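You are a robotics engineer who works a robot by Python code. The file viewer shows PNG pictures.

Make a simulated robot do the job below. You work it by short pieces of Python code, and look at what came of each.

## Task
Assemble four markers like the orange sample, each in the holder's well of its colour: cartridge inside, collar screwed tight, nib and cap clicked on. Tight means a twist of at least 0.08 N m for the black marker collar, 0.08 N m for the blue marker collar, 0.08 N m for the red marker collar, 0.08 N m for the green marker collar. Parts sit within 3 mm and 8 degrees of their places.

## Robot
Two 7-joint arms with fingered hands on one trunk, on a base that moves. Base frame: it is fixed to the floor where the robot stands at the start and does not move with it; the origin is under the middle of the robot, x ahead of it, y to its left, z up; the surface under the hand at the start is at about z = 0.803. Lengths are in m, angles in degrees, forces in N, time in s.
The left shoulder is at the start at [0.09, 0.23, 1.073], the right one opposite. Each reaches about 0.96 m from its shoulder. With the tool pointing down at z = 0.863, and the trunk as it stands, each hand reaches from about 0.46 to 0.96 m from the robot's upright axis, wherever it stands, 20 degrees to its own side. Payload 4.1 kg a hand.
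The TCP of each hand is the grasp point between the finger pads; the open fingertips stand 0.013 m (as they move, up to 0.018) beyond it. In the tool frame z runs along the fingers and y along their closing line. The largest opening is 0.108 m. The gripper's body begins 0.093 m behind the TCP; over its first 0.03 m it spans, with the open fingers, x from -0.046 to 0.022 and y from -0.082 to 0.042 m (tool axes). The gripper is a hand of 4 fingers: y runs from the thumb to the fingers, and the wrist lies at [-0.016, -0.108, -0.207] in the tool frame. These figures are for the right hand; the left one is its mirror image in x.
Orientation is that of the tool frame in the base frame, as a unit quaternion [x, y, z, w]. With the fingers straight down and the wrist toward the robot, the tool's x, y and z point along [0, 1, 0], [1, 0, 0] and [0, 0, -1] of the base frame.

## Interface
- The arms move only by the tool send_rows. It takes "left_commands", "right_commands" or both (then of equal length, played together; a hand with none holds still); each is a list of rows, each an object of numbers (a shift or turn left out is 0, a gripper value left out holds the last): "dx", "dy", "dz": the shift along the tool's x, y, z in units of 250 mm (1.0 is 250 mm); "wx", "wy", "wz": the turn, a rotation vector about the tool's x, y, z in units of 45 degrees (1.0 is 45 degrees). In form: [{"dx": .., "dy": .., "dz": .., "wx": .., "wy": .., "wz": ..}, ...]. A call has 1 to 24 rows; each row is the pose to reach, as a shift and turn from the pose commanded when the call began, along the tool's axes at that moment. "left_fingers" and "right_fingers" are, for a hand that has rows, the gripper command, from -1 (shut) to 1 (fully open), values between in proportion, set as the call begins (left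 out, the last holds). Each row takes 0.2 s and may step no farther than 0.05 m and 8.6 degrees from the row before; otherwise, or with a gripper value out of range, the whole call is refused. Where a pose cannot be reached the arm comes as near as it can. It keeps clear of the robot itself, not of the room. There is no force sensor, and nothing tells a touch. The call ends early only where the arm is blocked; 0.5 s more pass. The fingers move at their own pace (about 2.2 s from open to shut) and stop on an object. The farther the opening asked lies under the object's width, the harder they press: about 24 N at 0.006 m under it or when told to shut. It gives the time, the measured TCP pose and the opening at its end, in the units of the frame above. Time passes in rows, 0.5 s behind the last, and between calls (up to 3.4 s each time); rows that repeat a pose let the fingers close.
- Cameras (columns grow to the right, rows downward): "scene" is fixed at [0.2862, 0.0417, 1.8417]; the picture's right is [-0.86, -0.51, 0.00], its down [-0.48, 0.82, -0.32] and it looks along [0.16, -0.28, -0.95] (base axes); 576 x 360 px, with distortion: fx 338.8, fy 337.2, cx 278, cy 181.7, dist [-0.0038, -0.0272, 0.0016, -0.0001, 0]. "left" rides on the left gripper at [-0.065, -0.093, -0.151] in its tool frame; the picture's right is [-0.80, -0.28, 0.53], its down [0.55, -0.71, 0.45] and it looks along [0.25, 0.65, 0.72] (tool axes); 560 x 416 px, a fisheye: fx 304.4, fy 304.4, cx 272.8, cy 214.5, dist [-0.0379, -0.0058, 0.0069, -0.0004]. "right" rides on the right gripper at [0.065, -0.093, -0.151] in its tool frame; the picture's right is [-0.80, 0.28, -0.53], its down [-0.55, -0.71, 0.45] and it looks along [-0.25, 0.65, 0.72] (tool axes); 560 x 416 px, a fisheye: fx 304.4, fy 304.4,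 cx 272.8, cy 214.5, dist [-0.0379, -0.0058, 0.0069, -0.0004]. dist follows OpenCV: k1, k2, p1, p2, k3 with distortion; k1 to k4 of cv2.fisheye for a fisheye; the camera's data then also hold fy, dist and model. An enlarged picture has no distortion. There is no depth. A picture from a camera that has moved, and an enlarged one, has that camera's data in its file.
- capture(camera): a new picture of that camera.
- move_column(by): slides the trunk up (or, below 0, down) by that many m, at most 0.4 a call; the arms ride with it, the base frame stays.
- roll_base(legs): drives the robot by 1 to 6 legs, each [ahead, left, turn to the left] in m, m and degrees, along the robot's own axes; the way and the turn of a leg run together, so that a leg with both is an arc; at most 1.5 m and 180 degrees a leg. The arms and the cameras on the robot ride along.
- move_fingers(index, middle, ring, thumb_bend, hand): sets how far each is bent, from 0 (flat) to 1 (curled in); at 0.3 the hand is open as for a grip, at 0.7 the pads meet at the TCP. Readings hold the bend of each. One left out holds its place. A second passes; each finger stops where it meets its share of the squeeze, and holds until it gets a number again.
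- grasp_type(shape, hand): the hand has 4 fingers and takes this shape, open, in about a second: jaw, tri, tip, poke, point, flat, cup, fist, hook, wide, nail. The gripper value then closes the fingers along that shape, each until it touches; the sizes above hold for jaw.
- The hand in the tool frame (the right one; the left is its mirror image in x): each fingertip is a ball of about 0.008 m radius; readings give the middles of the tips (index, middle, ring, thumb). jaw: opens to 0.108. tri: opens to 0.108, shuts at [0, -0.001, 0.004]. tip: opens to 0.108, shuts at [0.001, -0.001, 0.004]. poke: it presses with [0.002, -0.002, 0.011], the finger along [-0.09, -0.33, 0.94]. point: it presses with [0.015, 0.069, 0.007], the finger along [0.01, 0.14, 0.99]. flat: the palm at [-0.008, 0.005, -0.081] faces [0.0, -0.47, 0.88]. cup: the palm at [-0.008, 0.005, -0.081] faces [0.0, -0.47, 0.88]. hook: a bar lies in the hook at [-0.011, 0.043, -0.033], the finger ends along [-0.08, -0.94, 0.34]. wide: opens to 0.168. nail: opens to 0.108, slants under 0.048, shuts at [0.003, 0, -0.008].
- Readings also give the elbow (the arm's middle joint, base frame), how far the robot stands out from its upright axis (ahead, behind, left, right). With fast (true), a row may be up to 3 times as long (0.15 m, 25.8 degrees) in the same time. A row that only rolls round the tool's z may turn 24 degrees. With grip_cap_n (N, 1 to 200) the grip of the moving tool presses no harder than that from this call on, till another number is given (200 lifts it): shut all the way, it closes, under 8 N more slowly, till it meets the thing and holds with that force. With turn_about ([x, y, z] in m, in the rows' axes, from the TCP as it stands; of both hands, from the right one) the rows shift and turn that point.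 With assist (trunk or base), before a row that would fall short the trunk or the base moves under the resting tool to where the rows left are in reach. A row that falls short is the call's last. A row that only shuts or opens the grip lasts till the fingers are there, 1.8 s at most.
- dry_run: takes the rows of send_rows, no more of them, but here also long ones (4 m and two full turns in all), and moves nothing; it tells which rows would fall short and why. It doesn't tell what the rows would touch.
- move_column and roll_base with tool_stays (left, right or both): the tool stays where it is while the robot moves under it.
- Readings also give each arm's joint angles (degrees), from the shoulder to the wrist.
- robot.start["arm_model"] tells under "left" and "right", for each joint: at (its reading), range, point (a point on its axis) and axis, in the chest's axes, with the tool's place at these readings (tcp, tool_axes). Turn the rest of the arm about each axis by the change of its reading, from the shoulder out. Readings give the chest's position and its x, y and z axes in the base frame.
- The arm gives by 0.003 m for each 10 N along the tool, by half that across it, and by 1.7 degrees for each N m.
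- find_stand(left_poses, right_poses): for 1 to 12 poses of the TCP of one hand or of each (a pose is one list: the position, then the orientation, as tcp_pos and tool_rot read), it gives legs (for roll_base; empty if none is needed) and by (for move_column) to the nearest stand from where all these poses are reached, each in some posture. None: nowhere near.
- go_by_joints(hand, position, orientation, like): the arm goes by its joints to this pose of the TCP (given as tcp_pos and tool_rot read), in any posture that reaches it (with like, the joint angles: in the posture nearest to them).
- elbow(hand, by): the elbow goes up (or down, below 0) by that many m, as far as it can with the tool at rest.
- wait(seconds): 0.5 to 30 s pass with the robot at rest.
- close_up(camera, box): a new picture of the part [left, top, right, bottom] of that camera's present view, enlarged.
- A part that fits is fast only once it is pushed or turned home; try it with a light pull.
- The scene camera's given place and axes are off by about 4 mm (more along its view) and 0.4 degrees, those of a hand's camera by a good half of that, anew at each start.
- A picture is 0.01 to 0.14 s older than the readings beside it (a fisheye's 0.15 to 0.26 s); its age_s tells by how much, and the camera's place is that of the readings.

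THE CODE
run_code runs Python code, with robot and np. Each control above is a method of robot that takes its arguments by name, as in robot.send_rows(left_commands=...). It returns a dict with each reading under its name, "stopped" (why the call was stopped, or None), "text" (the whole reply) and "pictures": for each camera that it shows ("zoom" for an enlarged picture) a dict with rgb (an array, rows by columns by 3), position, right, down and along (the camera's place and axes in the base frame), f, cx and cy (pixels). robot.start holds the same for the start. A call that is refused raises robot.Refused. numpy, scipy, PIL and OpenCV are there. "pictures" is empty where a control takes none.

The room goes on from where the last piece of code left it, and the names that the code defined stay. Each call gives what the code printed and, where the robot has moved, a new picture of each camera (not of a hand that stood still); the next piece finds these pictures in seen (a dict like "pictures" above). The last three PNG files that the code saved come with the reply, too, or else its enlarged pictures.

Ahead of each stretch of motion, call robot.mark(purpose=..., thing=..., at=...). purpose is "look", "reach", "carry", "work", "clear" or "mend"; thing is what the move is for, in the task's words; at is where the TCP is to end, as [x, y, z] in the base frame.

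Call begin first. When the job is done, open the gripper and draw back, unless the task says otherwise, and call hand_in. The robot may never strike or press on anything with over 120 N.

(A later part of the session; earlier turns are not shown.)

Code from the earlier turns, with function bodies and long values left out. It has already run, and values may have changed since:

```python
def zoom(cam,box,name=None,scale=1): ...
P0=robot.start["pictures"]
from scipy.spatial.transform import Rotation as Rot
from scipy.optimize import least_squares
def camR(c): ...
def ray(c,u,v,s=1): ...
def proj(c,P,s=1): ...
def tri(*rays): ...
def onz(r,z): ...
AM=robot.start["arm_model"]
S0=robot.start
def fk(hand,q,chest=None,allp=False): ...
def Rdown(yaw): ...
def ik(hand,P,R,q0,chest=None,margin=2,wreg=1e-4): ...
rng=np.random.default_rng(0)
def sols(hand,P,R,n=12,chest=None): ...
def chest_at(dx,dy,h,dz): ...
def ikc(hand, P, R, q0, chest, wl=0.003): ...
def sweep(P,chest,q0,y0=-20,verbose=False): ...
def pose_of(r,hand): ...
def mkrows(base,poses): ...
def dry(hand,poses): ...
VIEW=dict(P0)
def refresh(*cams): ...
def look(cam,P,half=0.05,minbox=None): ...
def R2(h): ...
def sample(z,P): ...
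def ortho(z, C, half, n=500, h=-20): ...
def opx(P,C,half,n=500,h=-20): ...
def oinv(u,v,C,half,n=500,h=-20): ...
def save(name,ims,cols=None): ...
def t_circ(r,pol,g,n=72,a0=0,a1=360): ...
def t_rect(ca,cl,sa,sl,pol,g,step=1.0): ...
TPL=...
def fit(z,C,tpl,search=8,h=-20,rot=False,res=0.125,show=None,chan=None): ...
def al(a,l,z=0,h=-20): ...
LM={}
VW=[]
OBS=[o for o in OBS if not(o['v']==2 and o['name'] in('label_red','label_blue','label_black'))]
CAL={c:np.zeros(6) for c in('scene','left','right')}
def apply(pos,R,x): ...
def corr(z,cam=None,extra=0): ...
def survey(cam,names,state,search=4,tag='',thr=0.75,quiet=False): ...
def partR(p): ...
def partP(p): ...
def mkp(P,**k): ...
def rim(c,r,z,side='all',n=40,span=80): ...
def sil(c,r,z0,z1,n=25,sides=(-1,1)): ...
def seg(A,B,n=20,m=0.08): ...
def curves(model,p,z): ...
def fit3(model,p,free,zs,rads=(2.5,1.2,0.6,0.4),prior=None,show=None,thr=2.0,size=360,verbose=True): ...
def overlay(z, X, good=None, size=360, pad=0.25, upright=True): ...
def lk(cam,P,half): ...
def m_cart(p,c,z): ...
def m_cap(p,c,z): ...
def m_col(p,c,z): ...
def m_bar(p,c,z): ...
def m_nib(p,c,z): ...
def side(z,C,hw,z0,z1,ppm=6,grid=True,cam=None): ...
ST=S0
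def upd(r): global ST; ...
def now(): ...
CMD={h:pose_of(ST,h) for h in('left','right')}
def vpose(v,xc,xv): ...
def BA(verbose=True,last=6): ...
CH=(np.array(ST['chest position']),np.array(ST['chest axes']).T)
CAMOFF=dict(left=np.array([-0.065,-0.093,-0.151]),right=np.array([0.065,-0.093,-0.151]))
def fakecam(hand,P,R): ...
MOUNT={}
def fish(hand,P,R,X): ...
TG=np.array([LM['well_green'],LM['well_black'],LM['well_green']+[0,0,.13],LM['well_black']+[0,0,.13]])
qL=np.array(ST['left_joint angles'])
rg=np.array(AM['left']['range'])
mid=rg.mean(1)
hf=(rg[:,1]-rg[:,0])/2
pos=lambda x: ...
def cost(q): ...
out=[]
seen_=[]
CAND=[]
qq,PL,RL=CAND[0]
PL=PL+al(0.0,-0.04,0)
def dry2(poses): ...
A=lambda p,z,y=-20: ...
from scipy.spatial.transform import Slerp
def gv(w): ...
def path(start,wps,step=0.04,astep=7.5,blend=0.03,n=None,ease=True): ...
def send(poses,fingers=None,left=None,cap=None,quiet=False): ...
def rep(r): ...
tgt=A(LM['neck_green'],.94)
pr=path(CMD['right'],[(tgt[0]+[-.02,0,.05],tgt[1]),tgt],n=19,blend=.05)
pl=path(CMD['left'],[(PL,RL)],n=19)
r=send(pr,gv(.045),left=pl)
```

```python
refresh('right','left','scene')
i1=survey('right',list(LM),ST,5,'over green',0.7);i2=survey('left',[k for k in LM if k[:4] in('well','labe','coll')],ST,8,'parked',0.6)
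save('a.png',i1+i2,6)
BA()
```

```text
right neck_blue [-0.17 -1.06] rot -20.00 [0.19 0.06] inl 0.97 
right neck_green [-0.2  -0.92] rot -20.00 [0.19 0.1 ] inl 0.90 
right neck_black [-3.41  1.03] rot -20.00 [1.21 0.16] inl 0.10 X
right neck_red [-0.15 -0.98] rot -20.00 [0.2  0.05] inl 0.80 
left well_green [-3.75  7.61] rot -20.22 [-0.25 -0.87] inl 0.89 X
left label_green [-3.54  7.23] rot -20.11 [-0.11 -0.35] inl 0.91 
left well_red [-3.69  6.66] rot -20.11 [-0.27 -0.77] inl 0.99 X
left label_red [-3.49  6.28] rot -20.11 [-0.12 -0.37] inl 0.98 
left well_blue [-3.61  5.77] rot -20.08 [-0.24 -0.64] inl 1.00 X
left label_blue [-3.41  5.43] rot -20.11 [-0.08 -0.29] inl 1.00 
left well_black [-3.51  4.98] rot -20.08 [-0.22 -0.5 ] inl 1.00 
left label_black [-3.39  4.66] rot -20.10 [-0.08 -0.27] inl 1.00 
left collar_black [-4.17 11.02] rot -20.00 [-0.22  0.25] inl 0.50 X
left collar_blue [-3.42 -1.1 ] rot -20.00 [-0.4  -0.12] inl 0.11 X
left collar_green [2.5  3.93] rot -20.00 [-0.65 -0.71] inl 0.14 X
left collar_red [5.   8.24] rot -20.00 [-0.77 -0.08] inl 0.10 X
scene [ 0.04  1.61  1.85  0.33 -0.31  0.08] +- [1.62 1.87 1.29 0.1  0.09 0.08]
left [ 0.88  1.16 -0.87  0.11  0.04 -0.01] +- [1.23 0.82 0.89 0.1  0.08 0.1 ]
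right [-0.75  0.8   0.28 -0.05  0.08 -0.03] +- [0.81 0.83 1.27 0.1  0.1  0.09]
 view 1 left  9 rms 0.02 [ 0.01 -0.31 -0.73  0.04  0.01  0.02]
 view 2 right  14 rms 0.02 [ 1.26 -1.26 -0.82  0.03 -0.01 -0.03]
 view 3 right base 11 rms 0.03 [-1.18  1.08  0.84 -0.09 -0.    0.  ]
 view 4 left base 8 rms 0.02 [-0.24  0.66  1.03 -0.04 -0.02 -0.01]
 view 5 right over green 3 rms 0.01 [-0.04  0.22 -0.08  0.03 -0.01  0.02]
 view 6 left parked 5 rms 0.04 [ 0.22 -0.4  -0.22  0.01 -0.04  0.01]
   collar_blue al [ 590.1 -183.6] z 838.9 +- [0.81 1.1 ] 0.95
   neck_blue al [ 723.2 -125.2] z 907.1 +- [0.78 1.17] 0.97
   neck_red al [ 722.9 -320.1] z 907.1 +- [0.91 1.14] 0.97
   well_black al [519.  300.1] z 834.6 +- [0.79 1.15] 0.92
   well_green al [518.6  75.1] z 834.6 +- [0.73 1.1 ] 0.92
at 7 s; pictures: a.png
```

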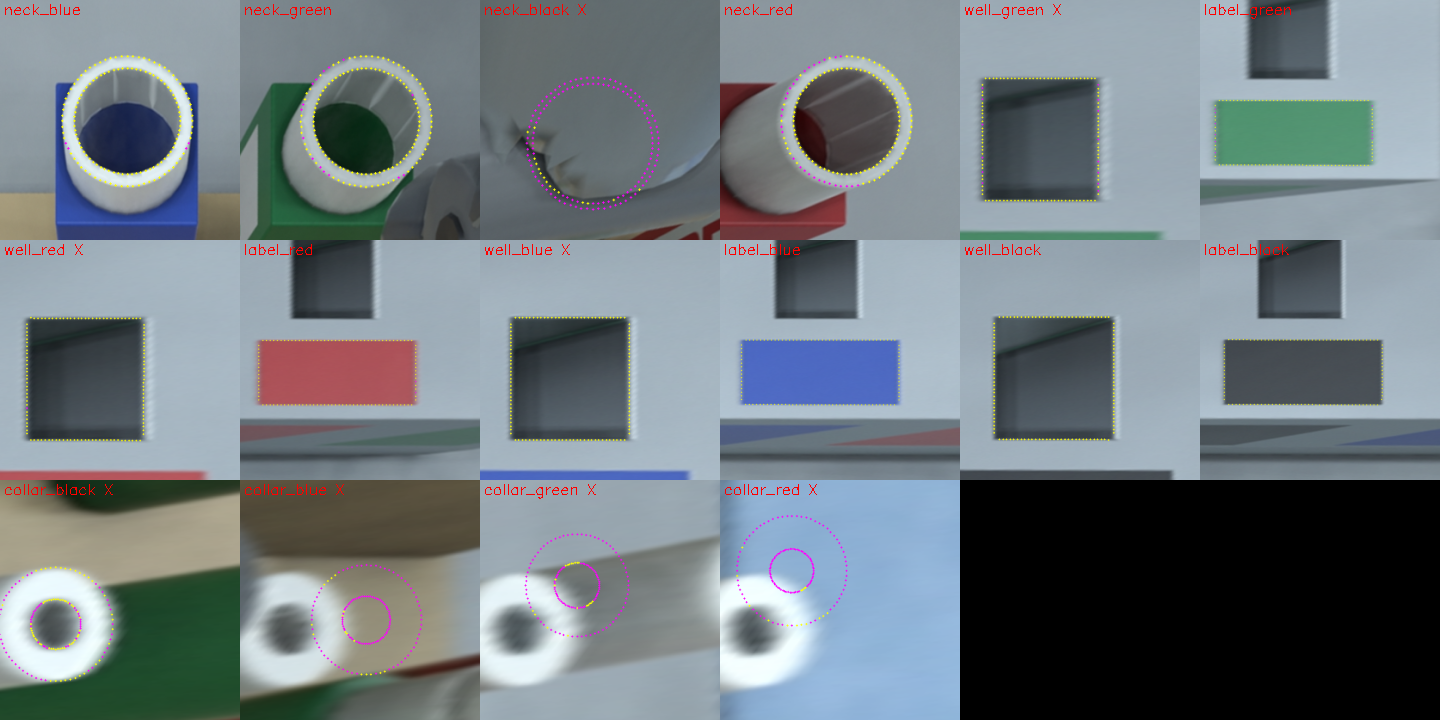

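```python
def ball(c,P,r=.008,n=36):
    d=P-c['position'];d/=np.linalg.norm(d);e1=np.cross(d,[0,0,1.]);e1/=np.linalg.norm(e1);e2=np.cross(d,e1)
    return np.array([P+r*(np.cos(t)*e1+np.sin(t)*e2) for t in np.arange(n)*2*np.pi/n])
def tipsW(pose=None):
    P,R=pose or pose_of(ST,'right');return [P+R@np.array(t) for i,t in enumerate(ST['right_fingertips']) if i!=2]
def lkv(cam,P,half,vi):
    z=look(cam,P,half);v=VW[vi];p,R=vpose(v,CAL[cam],v['x']);o=dict(z);o.update(position=p,right=R[:,0],down=R[:,1],along=R[:,2]);return o
v=VW[5];Pe=v['tcp'][0]+v['x'][:3]/1000;Re=Rot.from_rotvec(np.radians(v['x'][3:])).as_matrix()@v['tcp'][1]
ims=[]
for cam,vi in(('right',5),('scene',0),('left',6)):
    z=lkv(cam,Pe,0.06,vi)
    ims.append(overlay(z,np.concatenate([ball(z,t) for t in tipsW((Pe,Re))]+[LM['neck_green']+np.c_[.00935*np.cos(np.arange(24)/24*6.283),.00935*np.sin(np.arange(24)/24*6.283),np.zeros(24)]]),size=700,pad=.3))
save('a.png',ims[0]);save('b.png',ims[1:])
```

```text
at 7 s; pictures: a.png, b.png
```

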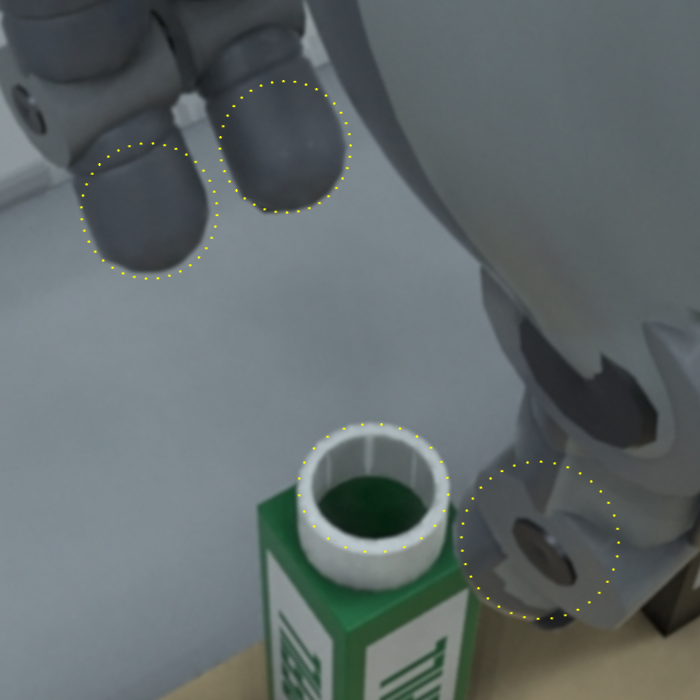

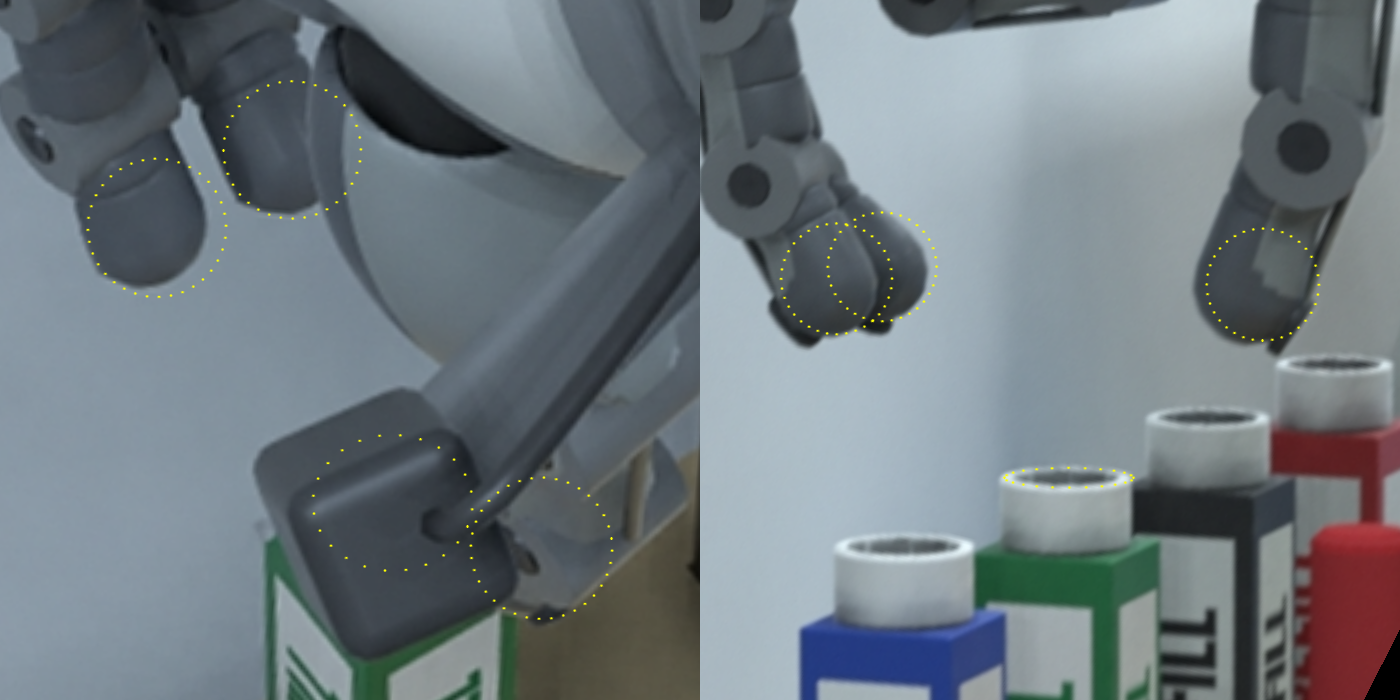

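```python
def tool_from_cam(p,Rc):
    Rn=Rc@Rot.from_rotvec(np.radians(CAL['right'][3:])).as_matrix().T
    R=Rn@MOUNT['right'].T
    return p-Rn@CAL['right'][:3]/1000-R@CAMOFF['right'],R
def fa(P): return np.round(np.r_[P[:2]@R2(-20),P[2]]*1000,2)
Pc,Rc=tool_from_cam(*vpose(VW[5],CAL['right'],VW[5]['x']))
print('cam-derived',fa(Pc),np.degrees(Rot.from_matrix(Rc@Rdown(-20).T).as_rotvec()),'reading',fa(pose_of(ST,'right')[0]),'Pe',fa(Pe))
def m_pad(p,c,z):
    d=-c/np.linalg.norm(c);e1=np.cross(d,[0,0,1.]);e1/=np.linalg.norm(e1);e2=np.cross(d,e1)
    t=np.radians(np.linspace(*z['arc'],40))[:,None]
    return [(p['r']*(np.cos(t)*e1+np.sin(t)*e2),-np.sin(t)*e1+np.cos(t)*e2)]
ims=[]
for k,arcs in((0,((-10,170),(-10,170),(-20,95))),(1,((-10,170),(60,170),(-30,75)))):
    t=tipsW((Pe,Re))[k];zs=[]
    for (cam,vi),a in zip((('right',5),('scene',0),('left',6)),arcs):
        z=lkv(cam,t,0.025,vi);z['arc']=a;zs.append(z)
    q=fit3(m_pad,mkp(t+al(.001,.0005),r=7.6),['a','l','z','r'],zs,rads=(1.5,.8,.5),show=ims,size=300)
    print(k,'pad - tip, tool frame',Rc.T@(partP(q)-tipsW((Pc,Rc))[k])*1000)
save('a.png',ims,3)
```

```text
cam-derived [ 724.67 -188.43  940.65] [ 0.0995 -0.0457  0.0868] reading [ 724.56 -187.6   939.8 ] Pe [ 724.44 -187.41  939.72]
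a=756.18(0.17) l=-178.21(0.12) z=935.02(0.10) r=7.44(0.14) inl [0.23, 0.33, 0.93]
0 pad - tip, tool frame [1.4616 1.3253 2.0506]
a=755.98(0.16) l=-197.28(0.12) z=935.03(0.09) r=7.67(0.12) inl [0.15, 0.88, 0.93]
1 pad - tip, tool frame [1.5925 0.7936 1.6118]
at 7 s; pictures: a.png
```

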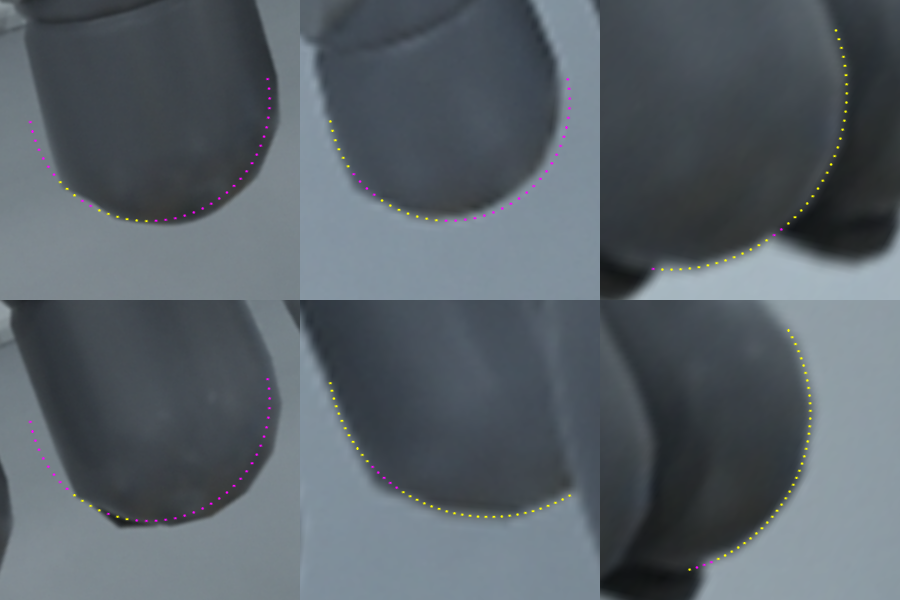

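```python
print(VIEW['right']['position'],VIEW['right']['age_s'],VIEW['scene']['age_s'])
r=upd(robot.wait(seconds=0.5));rep(r)
refresh('right','left','scene')
print(VIEW['right']['position'],VIEW['right']['age_s'],VIEW['scene']['age_s'])
def measure(cam,vi,names,search=3):
    for n in names:
        z=lkv(cam,LM[n],0.027 if n[:5]!='label' else .038,vi);r=fit(z,LM[n],TPL[n.split('_')[0]],search)
        print(cam,n,fa(r['P']-LM[n]),round(r['inl'],2))
measure('right',5,['neck_blue','neck_green','neck_red'])
measure('scene',0,['neck_blue','collar_blue','well_green'])
measure('left',6,['label_green','label_black'])
ims=[]
for k,arcs in((0,((-10,170),(-10,170),(-20,95))),(1,((-10,170),(60,170),(-30,75)))):
    t=tipsW((Pe,Re))[k];zs=[]
    for (cam,vi),a in zip((('right',5),('scene',0),('left',6)),arcs):
        z=lkv(cam,t,0.025,vi);z['arc']=a;zs.append(z)
    q=fit3(m_pad,mkp(t+al(.001,.0005),r=7.6),['a','l','z','r'],zs,rads=(1.5,.8,.5),show=ims,size=300)
save('a.png',ims,3)
```

```text
[ 0.5512 -0.3325  1.0918] 0.211 0.093
t 7.4 cmd al [ 724.8 -189.7] 940.0 err [ 0.1  1.8 -1.2] [ 0.16 -0.03  0.3 ] w 0.0455 q [-51, 142, 28, 75, -59, 35, -153] chest z 1.0416
   tips [[8.7, 30.2, 3.6], [-10.5, 30.5, 4.0], [-26.9, -6.5, -59.1], [-2.7, -30.7, 3.2]] bend [0.53, 0.54, 0.95, 0.53]
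[ 0.55   -0.3313  1.0918] 0.222 0.07
right neck_blue [-0.15 -0.31  0.  ] 0.96
right neck_green [-0.18 -0.55  0.  ] 0.92
right neck_red [-0.13 -1.06  0.  ] 0.79
scene neck_blue [-0.01 -0.    0.  ] 0.91
scene collar_blue [ 0.01 -0.03  0.  ] 0.98
scene well_green [-0.07  0.03  0.  ] 0.98
left label_green [0.38 1.5  0.  ] 0.95
left label_black [0.17 0.9  0.  ] 1.0
a=755.60(0.14) l=-178.50(0.08) z=935.22(0.14) r=7.50(0.09) inl [0.85, 0.45, 0.35]
a=754.91(0.18) l=-196.07(0.13) z=934.18(0.12) r=6.12(0.13) inl [0.17, 0.75, 0.75]
at 7 s; pictures: scene, a.png
```

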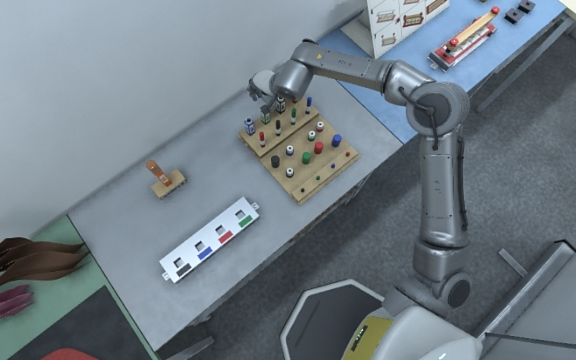

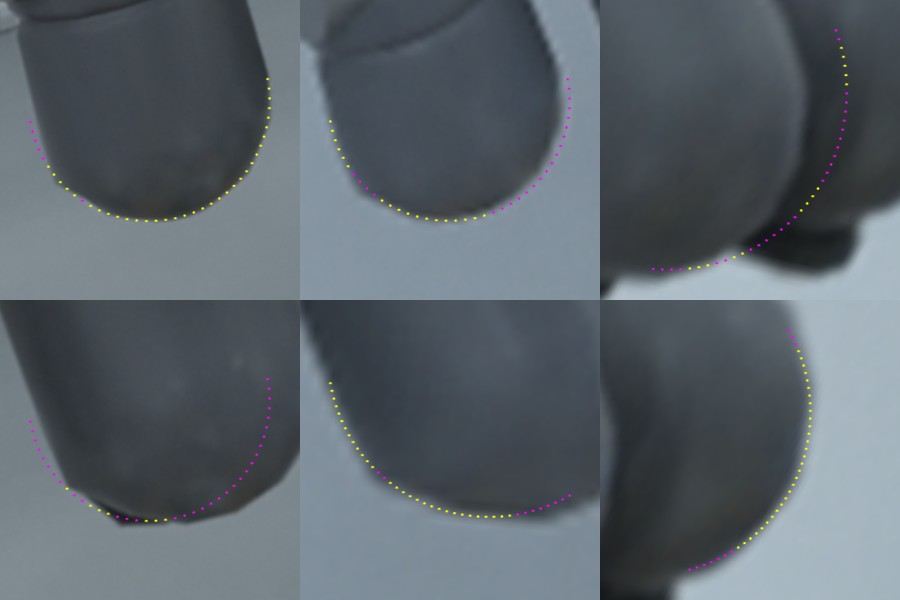

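```python
OBS=[o for o in OBS if o['v']<5];del VW[5:]
i1=survey('right',list(LM),ST,3,'over green',0.7,True)
for k in('neck_blue',): pass
i2=survey('left',[k for k in LM if k[:4] in('labe',)],ST,4,'parked',0.6,True)
# far landmarks for the left camera, with a wider search
vi=len(VW)-1
for n in('collar_black','collar_blue','collar_green','collar_red','neck_blue','neck_green','neck_black','neck_red'):
    z=corr(look('left',LM[n],0.03));q=fit3(lambda p,c,z:[rim(c,9.7 if n[0]=='c' else 9.4,0,'all',25),rim(c,4.5 if n[0]=='c' else 7.65,0,'all',25)],mkp(LM[n]),['a','z'],[z],rads=(2,1,.6,.5),show=i2,size=240)
    if q['inl'][0]>.5:
        d=(partP(q)-z['position'])@camR(z);OBS.append(dict(v=vi,name=n,d=d/np.linalg.norm(d)))
save('b.png',i2,6)
VS=[.8,.8,.8,.08,.08,.08]
BA()
Pc,Rc=tool_from_cam(*vpose(VW[5],CAL['right'],VW[5]['x']))
print('cam-derived',fa(Pc),np.degrees(Rot.from_matrix(Rc@Rdown(-20).T).as_rotvec()),'reading',fa(pose_of(ST,'right')[0]))
ims=[]
for k,arcs in((0,((-10,170),(-10,170),(-20,95))),(1,((-10,150),(60,170),(-30,75)))):
    t=tipsW((Pc,Rc))[k];zs=[]
    for (cam,vi),a in zip((('right',5),('scene',0),('left',6)),arcs):
        z=lkv(cam,t,0.025,vi);z['arc']=a;zs.append(z)
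    q=fit3(m_pad,mkp(t+al(.001,.001,-.001),r=7.6),['a','l','z','r'],zs,rads=(1.5,.8,.5),show=ims,size=300,prior=dict(r=.3))
    print(k,'pad - tip, tool frame',Rc.T@(partP(q)-t)*1000)
save('a.png',ims,3)
```

```text
a=531.66(0.08) z=838.73(0.05) inl [0.84]
a=591.51(0.08) z=838.65(0.04) inl [0.83]
a=586.16(0.08) z=838.52(0.04) inl [0.82]
a=594.53(0.08) z=838.46(0.04) inl [0.82]
a=723.08(0.11) z=906.42(0.06) inl [0.34]
a=723.22(0.12) z=906.23(0.06) inl [0.29]
a=723.12(0.13) z=906.24(0.06) inl [0.38]
a=723.28(0.13) z=906.22(0.06) inl [0.3]
scene [-0.04  0.7   0.72  0.26 -0.31 -0.06] +- [1.6  1.76 1.35 0.09 0.09 0.07]
left [-0.02  1.02 -1.59 -0.   -0.02 -0.03] +- [1.26 0.82 0.97 0.08 0.06 0.07]
right [-0.31 -0.04  0.07 -0.    0.02 -0.12] +- [0.89 0.91 1.36 0.09 0.08 0.07]
 view 1 left  9 rms 0.02 [ 0.08 -0.23 -0.9   0.01  0.01  0.04]
 view 2 right  14 rms 0.02 [ 0.95 -1.1  -0.71  0.07  0.01 -0.02]
 view 3 right base 11 rms 0.03 [-1.74  1.15  1.03 -0.06 -0.    0.01]
 view 4 left base 8 rms 0.03 [-0.3   0.59  1.04 -0.06 -0.    0.01]
 view 5 right over green 3 rms 0.02 [ 0.73 -0.28 -0.34 -0.02  0.    0.01]
 view 6 left parked 8 rms 0.03 [ 0.29 -0.14 -0.11 -0.01 -0.05 -0.05]
   collar_blue al [ 589.7 -182.7] z 839.9 +- [0.88 1.16] 1.01
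   neck_blue al [ 722.8 -124. ] z 907.9 +- [0.85 1.2 ] 1.03
   neck_red al [ 722.9 -319. ] z 907.9 +- [0.96 1.19] 1.03
   well_black al [517.7 300.7] z 835.6 +- [0.82 1.18] 1.00
   well_green al [517.8  75.7] z 835.6 +- [0.79 1.15] 1.00
cam-derived [ 724.17 -187.36  940.25] [ 0.2008 -0.1204  0.1365] reading [ 724.88 -187.91  938.8 ]
a=755.73(0.10) l=-177.23(0.06) z=935.11(0.08) r=7.27(0.07) inl [0.93, 0.93, 0.88]
0 pad - tip, tool frame [1.3311 1.3721 1.6019]
a=755.37(0.13) l=-196.25(0.08) z=935.13(0.09) r=7.42(0.09) inl [0.8, 0.9, 0.93]
1 pad - tip, tool frame [1.5167 0.6663 1.1067]
at 7 s; pictures: b.png, a.png
```

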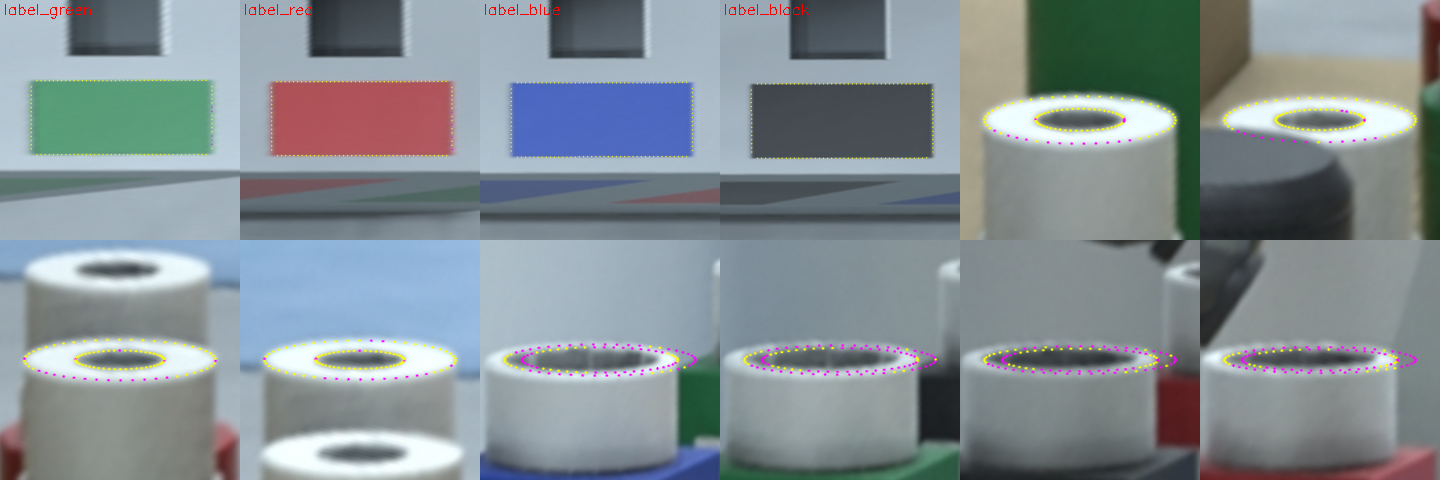

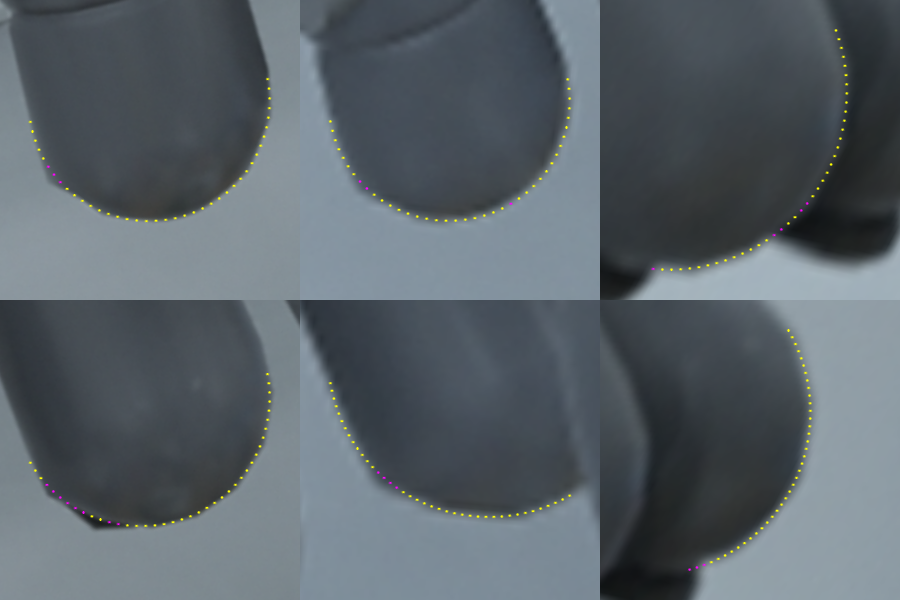

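```python
TOFF=np.array([1.4,0.8,1.0])/1000
CUR={'scene':vpose(VW[0],CAL['scene'],None),'right':vpose(VW[5],CAL['right'],VW[5]['x']),'left':vpose(VW[6],CAL['left'],VW[6]['x'])}
def truetool():
    P,R=tool_from_cam(*CUR['right']);return P+R@TOFF,R
def lkc(cam,P,half):
    z=look(cam,P,half);p,R=CUR[cam];o=dict(z);o.update(position=p,right=R[:,0],down=R[:,1],along=R[:,2]);return o
def settle(poses,k=1):
    # let the path end softly: the last row covers only a small rest
    P,R=poses[-1];Pp,Rp=poses[-2] if len(poses)>1 else CMD['right']
    d=Pp-P;n=np.linalg.norm(d);f=min(0.15,0.0004/max(n,1e-9))
    return poses[:-1]+[(P+d*f,Slerp([0,1],Rot.from_matrix([R,Rp]))(f).as_matrix())]+[(P,R)]*k
Pt,Rt=truetool();print(fa(Pt))
goal=np.r_[LM['neck_green'][:2],0.888]+al(0.0002,0.0009)
tgt=CMD['right'][0]+goal-Pt;R=CMD['right'][1]
robot.mark(purpose="reach",thing="green marker barrel",at=tgt.tolist())
r=send(path(CMD['right'],[(np.r_[tgt[:2],.925],R),(tgt,R)],step=.016,blend=.01),gv(.036))
r=send([CMD['right']],-1,cap=12)
```

```text
[ 724.97 -185.95  939.25]
t 9.2 cmd al [ 722.9 -191.9] 888.7 err [-1.   1.3  0.7] [ 0.07 -0.09  0.3 ] w 0.0323 q [-56, 143, 26, 77, -61, 28, -150] chest z 1.0416
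   tips [[9.4, 23.8, 5.4], [-10.0, 25.8, 3.6], [-26.9, -6.5, -59.1], [-1.6, -25.5, 3.2]] bend [0.57, 0.57, 0.95, 0.58]
t 10.3 cmd al [ 722.9 -191.9] 888.7 err [-1.   1.3  0.4] [ 0.16 -0.03  0.3 ] w 0.018 q [-56, 143, 26, 77, -61, 29, -150] chest z 1.0416
   tips [[9.8, 17.2, 4.2], [-9.1, 17.6, 4.5], [-26.9, -7.3, -61.3], [-0.4, -17.0, 2.8]] bend [0.63, 0.63, 0.95, 0.64]
at 10 s; pictures: scene, right
```

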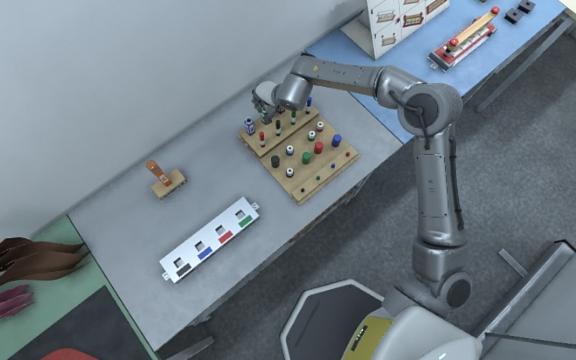

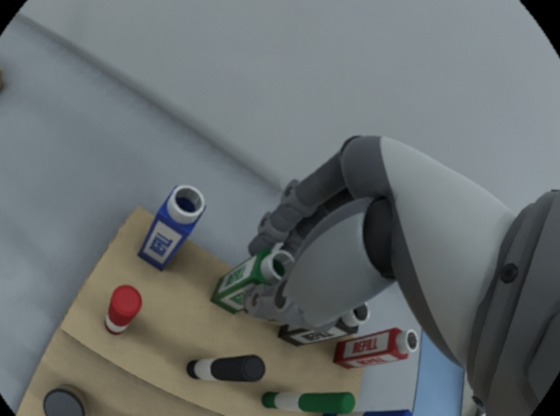

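```python
def crop(z,C,half,size=500):
    C=np.array(C,float);d=C-z['position'];D=np.linalg.norm(d);d/=D
    e1=np.cross(d,[0,0,1.]);e1/=np.linalg.norm(e1);e2=np.cross(d,e1)
    s=np.linspace(-half,half,size);V,U=np.meshgrid(s,s,indexing='ij')
    return np.nan_to_num(sample(z,C+U[...,None]*e1+V[...,None]*e2)).clip(0,255).astype(np.uint8)
def peek(C,half=0.04,cams=('right','left'),size=600,name='a.png'):
    refresh(*cams);save(name,[crop(corr(look(c,C,half*1.25)),C,half,size) for c in cams])
peek(np.r_[LM['neck_green'][:2],.875],0.05)
```

```text
at 10 s; pictures: a.png
```

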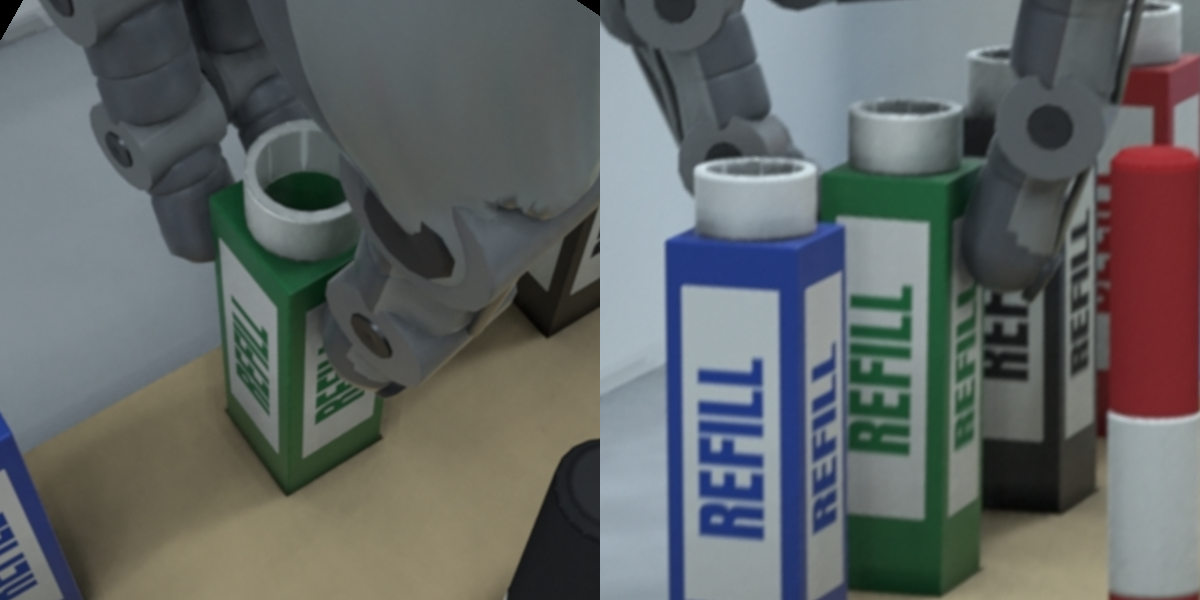

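```python
Pg,R=CMD['right']
hov=np.r_[LM['well_green'][:2],0.928]+al(0,-0.002)
def cat(*segs): return [p for s in segs for p in s]
p1=path(CMD['right'],[(Pg+[0,0,.026],R)],step=.014,ease=False)
p2=path(p1[-1],[(np.r_[Pg[:2],1.025],R),(np.r_[hov[:2],1.025],R),(hov,R)],step=.04,blend=[.02,.07])
ps=settle(p1+p2);print(len(ps),dry('right',ps))
print(np.array([fa(p[0]) for p in ps]))
```

```text
18 right hand would fall short: row 14, 15, 16, 17, 18 (row 14: joint 1, 2 at its end (1 is at the shoulder); short by 0.033 m and 0.0 degrees; another posture of the arm reaches the last pose; with assist the robot looks for a place from which the rows are in reach)
right fingertips at the last pose, as now bent (base frame): [[0.529, -0.104, 0.925], [0.523, -0.121, 0.925], [0.494, -0.13, 0.99], [0.494, -0.101, 0.926]]
[[ 722.9  -191.87  901.75]
 [ 722.9  -191.87  914.75]
 [ 722.9  -191.87  935.52]
 [ 722.9  -191.87  973.28]
 [ 722.57 -191.44 1011.01]
 [ 703.74 -167.06 1025.  ]
 [ 680.66 -137.17 1025.  ]
 [ 657.58 -107.28 1025.  ]
 [ 634.5   -77.4  1025.  ]
 [ 611.42  -47.51 1025.  ]
 [ 588.34  -17.62 1025.  ]
 [ 565.26   12.27 1025.  ]
 [ 542.3    42.01 1022.13]
 [ 522.71   67.38 1003.76]
 [ 517.81   73.72  967.65]
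 [ 517.81   73.72  941.22]
 [ 517.81   73.72  928.4 ]
 [ 517.81   73.72  928.  ]]
at 10 s; pictures: scene
```

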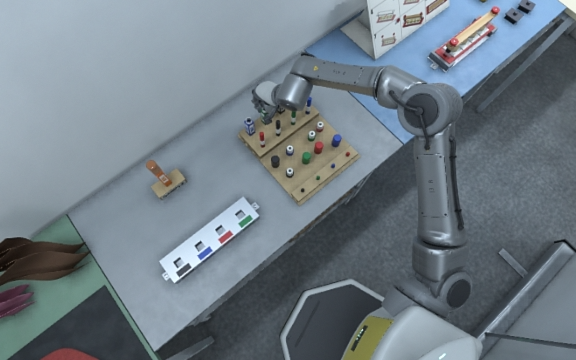

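```python
CH=(np.array(ST['chest position']),np.array(ST['chest axes']).T)
q0,e,a=ik('right',np.r_[Pg[:2],1.05],R,ST['right_joint angles'],CH);print(np.round(q0),e)
for like in([80,58,-62,112,-118,97,-95],[100,58,-85,112,-105,85,-90]):
    q1,e,a=ikc('right',np.r_[hov[:2],1.03],R,like,CH);print(np.round(q1),e)
    for t in np.linspace(0,1,11):
        P,Q,pts,_=fk('right',q0+(q1-q0)*t,CH,True);print('  ',fa(P),'bottom',fa(P+Q[:,2]*.083),'tilt %.0f'%np.degrees(np.arccos(-Q[2,2])),pts[3].round(2))
```

```text
[ -44.  142.   30.   67.  -54.   49. -161.] 2.0094552371385497e-06
[  96.   64.  -61.  108. -105.  101.  -99.] 2.2520597876990166e-05
code34:7: RuntimeWarning: invalid value encountered in arccos
  P,Q,pts,_=fk('right',q0+(q1-q0)*t,CH,True);print('  ',fa(P),'bottom',fa(P+Q[:,2]*.083),'tilt %.0f'%np.degrees(np.arccos(-Q[2,2])),pts[3].round(2))
   [ 722.9  -191.87 1050.  ] bottom [ 722.9  -191.87  967.  ] tilt nan [ 0.17 -0.42  1.28]
   [ 688.29 -264.59 1080.22] bottom [ 688.88 -260.19  997.34] tilt 3 [ 0.12 -0.45  1.28]
   [ 653.35 -313.92 1078.35] bottom [ 652.84 -302.39  996.16] tilt 8 [ 0.07 -0.48  1.26]
   [ 626.42 -332.54 1053.35] bottom [ 623.21 -312.73  972.82] tilt 14 [ 0.04 -0.51  1.23]
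   [ 610.37 -317.99 1018.57] bottom [ 602.87 -290.73  940.53] tilt 20 [ 0.04 -0.53  1.18]
   [ 602.47 -273.51  987.12] bottom [ 589.54 -241.59  911.61] tilt 25 [ 0.06 -0.54  1.14]
   [ 596.71 -207.25  968.11] bottom [ 578.36 -174.76  893.97] tilt 27 [ 0.1  -0.54  1.11]
   [ 587.05 -129.99  965.  ] bottom [ 565.25 -101.46  890.16] tilt 26 [ 0.16 -0.52  1.09]
   [570.13 -52.47 976.54] bottom [549.15 -31.77 898.94] tilt 21 [ 0.22 -0.5   1.1 ]
   [546.16  17.01 999.23] bottom [532.2   27.52 918.09] tilt 12 [ 0.27 -0.45  1.13]
   [ 517.82   73.72 1029.98] bottom [517.82  73.73 946.98] tilt nan [ 0.31 -0.4   1.18]
[110.  67. -81. 108. -98.  89. -97.] 1.5392345065506416e-05
   [ 722.9  -191.87 1050.  ] bottom [ 722.9  -191.87  967.  ] tilt nan [ 0.17 -0.42  1.28]
   [ 690.95 -268.08 1085.22] bottom [ 693.18 -263.27 1002.39] tilt 4 [ 0.11 -0.45  1.28]
   [ 658.13 -319.6  1084.82] bottom [ 660.56 -306.82 1002.84] tilt 9 [ 0.07 -0.48  1.27]
   [ 633.99 -337.12 1058.62] bottom [ 634.58 -314.94  978.64] tilt 16 [ 0.04 -0.5   1.23]
   [ 621.2  -317.41 1022.12] bottom [ 617.76 -286.61  945.12] tilt 22 [ 0.04 -0.52  1.19]
   [ 615.44 -264.73  990.3 ] bottom [ 606.16 -228.31  916.3 ] tilt 27 [ 0.06 -0.54  1.15]
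   [ 608.87 -189.82  972.56] bottom [ 593.23 -152.4   900.14] tilt 29 [ 0.11 -0.54  1.12]
   [ 594.97 -106.88  970.98] bottom [574.74 -73.66 897.66] tilt 28 [ 0.16 -0.52  1.12]
   [572.15 -29.59 982.41] bottom [551.78  -5.15 905.75] tilt 23 [ 0.22 -0.49  1.14]
   [ 544.26   32.14 1002.56] bottom [530.41  44.82 921.71] tilt 13 [ 0.26 -0.45  1.18]
   [ 517.81   73.73 1029.99] bottom [517.81  73.73 946.98] tilt nan [ 0.28 -0.39  1.24]
at 10 s; pictures: none, as the robot has not moved
```

```python
robot.mark(purpose="carry",thing="green marker barrel",at=hov.tolist())
p2=path(p1[-1],[(np.r_[Pg[:2],1.06],R)],step=.042)
r=send(p1+p2)
top=np.r_[hov[:2],1.06]
q1,e,a=ikc('right',top,R,[90,60,-65,110,-108,95,-97],CH)
r=upd(robot.go_by_joints(hand="right",position=top.tolist(),orientation=Rot.from_matrix(Rdown(-20)).as_quat().tolist(),like=q1.tolist()))
CMD['right']=(top,Rdown(-20));rep(r)
if not r['stopped']:
    r=send(settle(path(CMD['right'],[(hov+[0,0,.002],Rdown(-20))],step=.035)))
```

```text
t 12.2 cmd al [ 722.9 -191.9] 1060.0 err [-2.   0.7  1.3] [ 0.13 -0.19  0.3 ] w 0.0181 q [-43, 140, 33, 67, -57, 51, -159] chest z 1.0438
   tips [[9.9, 16.0, 3.7], [-9.1, 17.6, 4.5], [-27.0, -3.5, -71.1], [0.5, -16.2, 2.0]] bend [0.63, 0.63, 1.0, 0.64]
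Traceback (most recent call last):
  File "code35", line 7, in <module>
    r=upd(robot.go_by_joints(hand="right",position=top.tolist(),orientation=Rot.from_matrix(Rdown(-20)).as_quat().tolist(),like=q1.tolist()))
          ~~~~~~~~~~~~~~~~~~^^^^^^^^^^^^^^^^^^^^^^^^^^^^^^^^^^^^^^^^^^^^^^^^^^^^^^^^^^^^^^^^^^^^^^^^^^^^^^^^^^^^^^^^^^^^^^^^^^^^^^^^^^^^^^^^
Refused: it found no way there; nothing moved
at 12 s; pictures: scene, right
```

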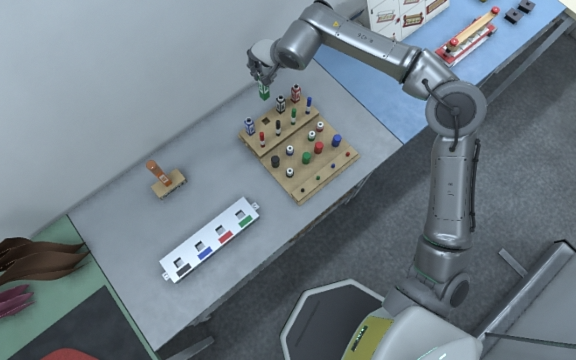

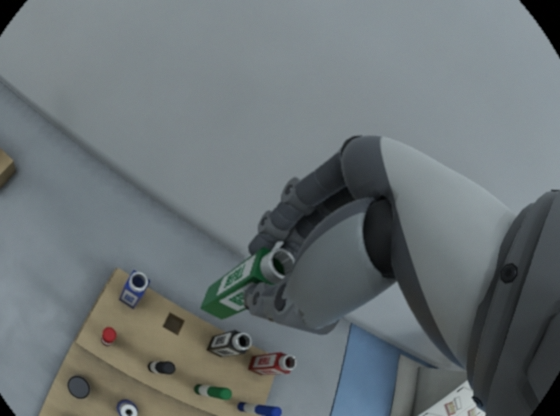

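```python
CH=(np.array(ST['chest position']),np.array(ST['chest axes']).T);q0=np.array(ST['right_joint angles'])
Pn=CMD['right'][0];res=[]
for (a,l) in((518,74),(560,20),(600,-30),(650,-100),(723,-192)):
  for z in(1.0,1.03,1.06):
    for like in([60,55,-30,110,-125,100,-115],[80,58,-55,110,-115,98,-100],[110,65,-85,110,-100,85,-97],[135,65,-120,110,-90,60,-97]):
        E=al(a/1000,l/1000,z);q1,e,an=ikc('right',E,Rdown(-20),like,CH)
        if e>.001: continue
        F=[fk('right',q0+(q1-q0)*t,CH) for t in np.linspace(0,1,21)];X=np.array([f[0] for f in F]);B=np.array([f[0]+f[1][:,2]*.083 for f in F])
        d=E-Pn;t=np.clip((X-Pn)@d/max(d@d,1e-9),0,1);dev=np.linalg.norm(X-Pn-t[:,None]*d,axis=1).max();sink=min(z,1.06)-X[:,2].min()
        Ba=B[:,:2]@R2(-20);far=(Ba[:,0]>.62)&(Ba[:,1]<-.08)
        print(a,l,z,np.round(q1),'dev %.3f sink %.3f bottom %.3f over tall parts %.3f'%(dev,sink,B[:,2].min(),B[far,2].min()))
```

```text
518 74 1.0 [  83.   59.  -47.  111. -113.  109. -101.] dev 0.187 sink 0.061 bottom 0.862 over tall parts 0.978
518 74 1.0 [  91.   63.  -58.  111. -108.  101.  -97.] dev 0.178 sink 0.054 bottom 0.870 over tall parts 0.982
518 74 1.0 [ 110.   67.  -86.  111. -100.   85.  -93.] dev 0.170 sink 0.046 bottom 0.880 over tall parts 0.956
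518 74 1.0 [ 134.   63. -118.  110.  -90.   65.  -91.] dev 0.170 sink 0.052 bottom 0.880 over tall parts 0.886
518 74 1.03 [  87.   60.  -47.  109. -111.  109. -102.] dev 0.180 sink 0.068 bottom 0.886 over tall parts 0.982
518 74 1.03 [  94.   64.  -58.  109. -106.  102.  -99.] dev 0.173 sink 0.061 bottom 0.893 over tall parts 0.979
518 74 1.03 [112.  67. -85. 108. -97.  87. -96.] dev 0.168 sink 0.054 bottom 0.903 over tall parts 0.951
518 74 1.03 [ 136.   64. -117.  108.  -87.   67.  -95.] dev 0.169 sink 0.061 bottom 0.902 over tall parts 0.906
518 74 1.06 [  90.   60.  -48.  106. -108.  110. -104.] dev 0.176 sink 0.077 bottom 0.908 over tall parts 0.982
518 74 1.06 [  97.   64.  -58.  106. -104.  103. -101.] dev 0.171 sink 0.071 bottom 0.915 over tall parts 0.982
518 74 1.06 [115.  68. -84. 106. -95.  88. -99.] dev 0.168 sink 0.064 bottom 0.924 over tall parts 0.965
518 74 1.06 [ 138.   65. -117.  106.  -84.   70.  -99.] dev 0.169 sink 0.071 bottom 0.922 over tall parts 0.924
560 20 1.0 [  75.   65.  -39.  108. -116.  106. -111.] dev 0.189 sink 0.051 bottom 0.869 over tall parts 0.982
560 20 1.0 [  85.   70.  -54.  108. -109.   97. -107.] dev 0.181 sink 0.044 bottom 0.877 over tall parts 0.978
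560 20 1.0 [ 107.   75.  -86.  108. -101.   81. -103.] dev 0.179 sink 0.042 bottom 0.880 over tall parts 0.931
560 20 1.0 [ 131.   71. -120.  108.  -92.   64. -101.] dev 0.184 sink 0.056 bottom 0.871 over tall parts 0.876
560 20 1.03 [  79.   66.  -40.  106. -113.  107. -113.] dev 0.184 sink 0.059 bottom 0.892 over tall parts 0.982
560 20 1.03 [  88.   71.  -54.  106. -107.   98. -109.] dev 0.177 sink 0.053 bottom 0.899 over tall parts 0.982
560 20 1.03 [ 109.   75.  -85.  106.  -98.   83. -106.] dev 0.177 sink 0.051 bottom 0.903 over tall parts 0.945
560 20 1.03 [ 134.   72. -119.  106.  -89.   66. -105.] dev 0.183 sink 0.065 bottom 0.893 over tall parts 0.893
560 20 1.06 [  83.   66.  -41.  103. -111.  108. -114.] dev 0.181 sink 0.068 bottom 0.914 over tall parts 0.982
560 20 1.06 [  91.   71.  -54.  103. -105.  100. -111.] dev 0.176 sink 0.062 bottom 0.920 over tall parts 0.982
560 20 1.06 [ 112.   75.  -84.  103.  -96.   85. -108.] dev 0.177 sink 0.060 bottom 0.924 over tall parts 0.959
560 20 1.06 [ 135.   72. -118.  103.  -86.   68. -108.] dev 0.183 sink 0.075 bottom 0.914 over tall parts 0.914
600 -30 1.0 [  68.   69.  -33.  104. -117.  102. -121.] dev 0.192 sink 0.042 bottom 0.877 over tall parts 0.982
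600 -30 1.0 [  80.   76.  -52.  104. -109.   92. -117.] dev 0.185 sink 0.035 bottom 0.884 over tall parts 0.975
600 -30 1.0 [ 105.   80.  -87.  104. -101.   76. -113.] dev 0.189 sink 0.038 bottom 0.883 over tall parts 0.885
600 -30 1.0 [ 129.   77. -121.  103.  -92.   61. -111.] dev 0.199 sink 0.057 bottom 0.867 over tall parts 0.867
600 -30 1.03 [  72.   70.  -34.  102. -115.  104. -123.] dev 0.188 sink 0.049 bottom 0.900 over tall parts 0.982
600 -30 1.03 [  83.   76.  -51.  102. -108.   94. -119.] dev 0.184 sink 0.044 bottom 0.906 over tall parts 0.982
600 -30 1.03 [ 107.   80.  -86.  102.  -98.   79. -115.] dev 0.189 sink 0.046 bottom 0.905 over tall parts 0.906
600 -30 1.03 [ 131.   77. -120.  101.  -89.   64. -114.] dev 0.197 sink 0.065 bottom 0.889 over tall parts 0.889
600 -30 1.06 [  77.   70.  -35.   99. -113.  105. -124.] dev 0.188 sink 0.059 bottom 0.921 over tall parts 0.982
600 -30 1.06 [  86.   76.  -51.   99. -106.   96. -121.] dev 0.184 sink 0.053 bottom 0.927 over tall parts 0.982
600 -30 1.06 [ 109.   80.  -84.   99.  -96.   82. -118.] dev 0.189 sink 0.056 bottom 0.926 over tall parts 0.926
600 -30 1.06 [ 133.   77. -119.   99.  -87.   67. -117.] dev 0.197 sink 0.075 bottom 0.910 over tall parts 0.910
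650 -100 1.0 [  61.   74.  -27.   96. -117.   96. -134.] dev 0.199 sink 0.028 bottom 0.890 over tall parts 0.890
650 -100 1.0 [  75.   82.  -50.   96. -108.   84. -129.] dev 0.197 sink 0.023 bottom 0.895 over tall parts 0.895
650 -100 1.0 [ 101.   86.  -88.   96.  -98.   71. -126.] dev 0.210 sink 0.031 bottom 0.888 over tall parts 0.888
650 -100 1.0 [ 125.   83. -121.   95.  -90.   58. -125.] dev 0.223 sink 0.053 bottom 0.868 over tall parts 0.868
650 -100 1.03 [  65.   74.  -27.   94. -116.   98. -136.] dev 0.199 sink 0.035 bottom 0.913 over tall parts 0.913
650 -100 1.03 [  78.   82.  -49.   93. -106.   87. -131.] dev 0.196 sink 0.031 bottom 0.917 over tall parts 0.917
650 -100 1.03 [ 103.   86.  -86.   94.  -97.   74. -129.] dev 0.209 sink 0.039 bottom 0.910 over tall parts 0.910
650 -100 1.03 [ 127.   83. -120.   93.  -88.   61. -128.] dev 0.222 sink 0.062 bottom 0.890 over tall parts 0.890
650 -100 1.06 [  69.   74.  -28.   91. -115.  100. -137.] dev 0.200 sink 0.045 bottom 0.933 over tall parts 0.933
650 -100 1.06 [  81.   81.  -49.   91. -106.   90. -133.] dev 0.199 sink 0.041 bottom 0.937 over tall parts 0.937
650 -100 1.06 [ 105.   85.  -85.   91.  -95.   77. -131.] dev 0.210 sink 0.049 bottom 0.931 over tall parts 0.931
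650 -100 1.06 [ 129.   83. -119.   91.  -86.   64. -131.] dev 0.223 sink 0.073 bottom 0.909 over tall parts 0.909
723 -192 1.0 [  58.   76.  -24.   79. -116.   87. -152.] dev 0.233 sink 0.016 bottom 0.902 over tall parts 0.902
723 -192 1.0 [  70.   84.  -49.   78. -104.   76. -148.] dev 0.234 sink 0.015 bottom 0.902 over tall parts 0.902
723 -192 1.0 [  95.   88.  -87.   79.  -92.   64. -146.] dev 0.251 sink 0.027 bottom 0.891 over tall parts 0.891
723 -192 1.0 [ 117.   86. -119.   78.  -82.   54. -147.] dev 0.264 sink 0.052 bottom 0.867 over tall parts 0.867
723 -192 1.03 [  62.   76.  -24.   76. -116.   90. -154.] dev 0.235 sink 0.023 bottom 0.925 over tall parts 0.925
723 -192 1.03 [  74.   83.  -48.   76. -104.   79. -150.] dev 0.236 sink 0.023 bottom 0.925 over tall parts 0.925
723 -192 1.03 [  97.   88.  -86.   76.  -91.   67. -148.] dev 0.251 sink 0.036 bottom 0.912 over tall parts 0.912
723 -192 1.03 [ 119.   86. -118.   76.  -81.   57. -149.] dev 0.264 sink 0.063 bottom 0.887 over tall parts 0.887
723 -192 1.06 [  66.   76.  -25.   74. -116.   92. -155.] dev 0.240 sink 0.032 bottom 0.945 over tall parts 0.945
723 -192 1.06 [  77.   83.  -48.   74. -104.   83. -152.] dev 0.241 sink 0.033 bottom 0.945 over tall parts 0.945
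723 -192 1.06 [ 100.   87.  -84.   74.  -91.   71. -150.] dev 0.254 sink 0.046 bottom 0.932 over tall parts 0.932
723 -192 1.06 [ 121.   85. -117.   74.  -79.   60. -151.] dev 0.265 sink 0.075 bottom 0.906 over tall parts 0.906
at 12 s; pictures: none, as the robot has not moved
```

```python
E=al(.600,-.030,1.03)
r=upd(robot.go_by_joints(hand="right",position=E.tolist(),orientation=Rot.from_matrix(Rdown(-20)).as_quat().tolist(),like=[83,76,-51,102,-108,94,-119]))
CMD['right']=(E,Rdown(-20));rep(r)
if not r['stopped']:
    ps=settle(path(CMD['right'],[(np.r_[hov[:2],1.0],Rdown(-20)),(hov+[0,0,.002],Rdown(-20))],step=.035,blend=.05))
    t=dry('right',ps);print(t)
    if t.startswith('every'): r=send(ps)
```

```text
Traceback (most recent call last):
  File "code37", line 3, in <module>
    r=upd(robot.go_by_joints(hand="right",position=E.tolist(),orientation=Rot.from_matrix(Rdown(-20)).as_quat().tolist(),like=[83,76,-51,102,-108,94,-119]))
          ~~~~~~~~~~~~~~~~~~^^^^^^^^^^^^^^^^^^^^^^^^^^^^^^^^^^^^^^^^^^^^^^^^^^^^^^^^^^^^^^^^^^^^^^^^^^^^^^^^^^^^^^^^^^^^^^^^^^^^^^^^^^^^^^^^^^^^^^^^^^^^^^^
Refused: it found no way there; nothing moved
at 12 s; pictures: scene
```

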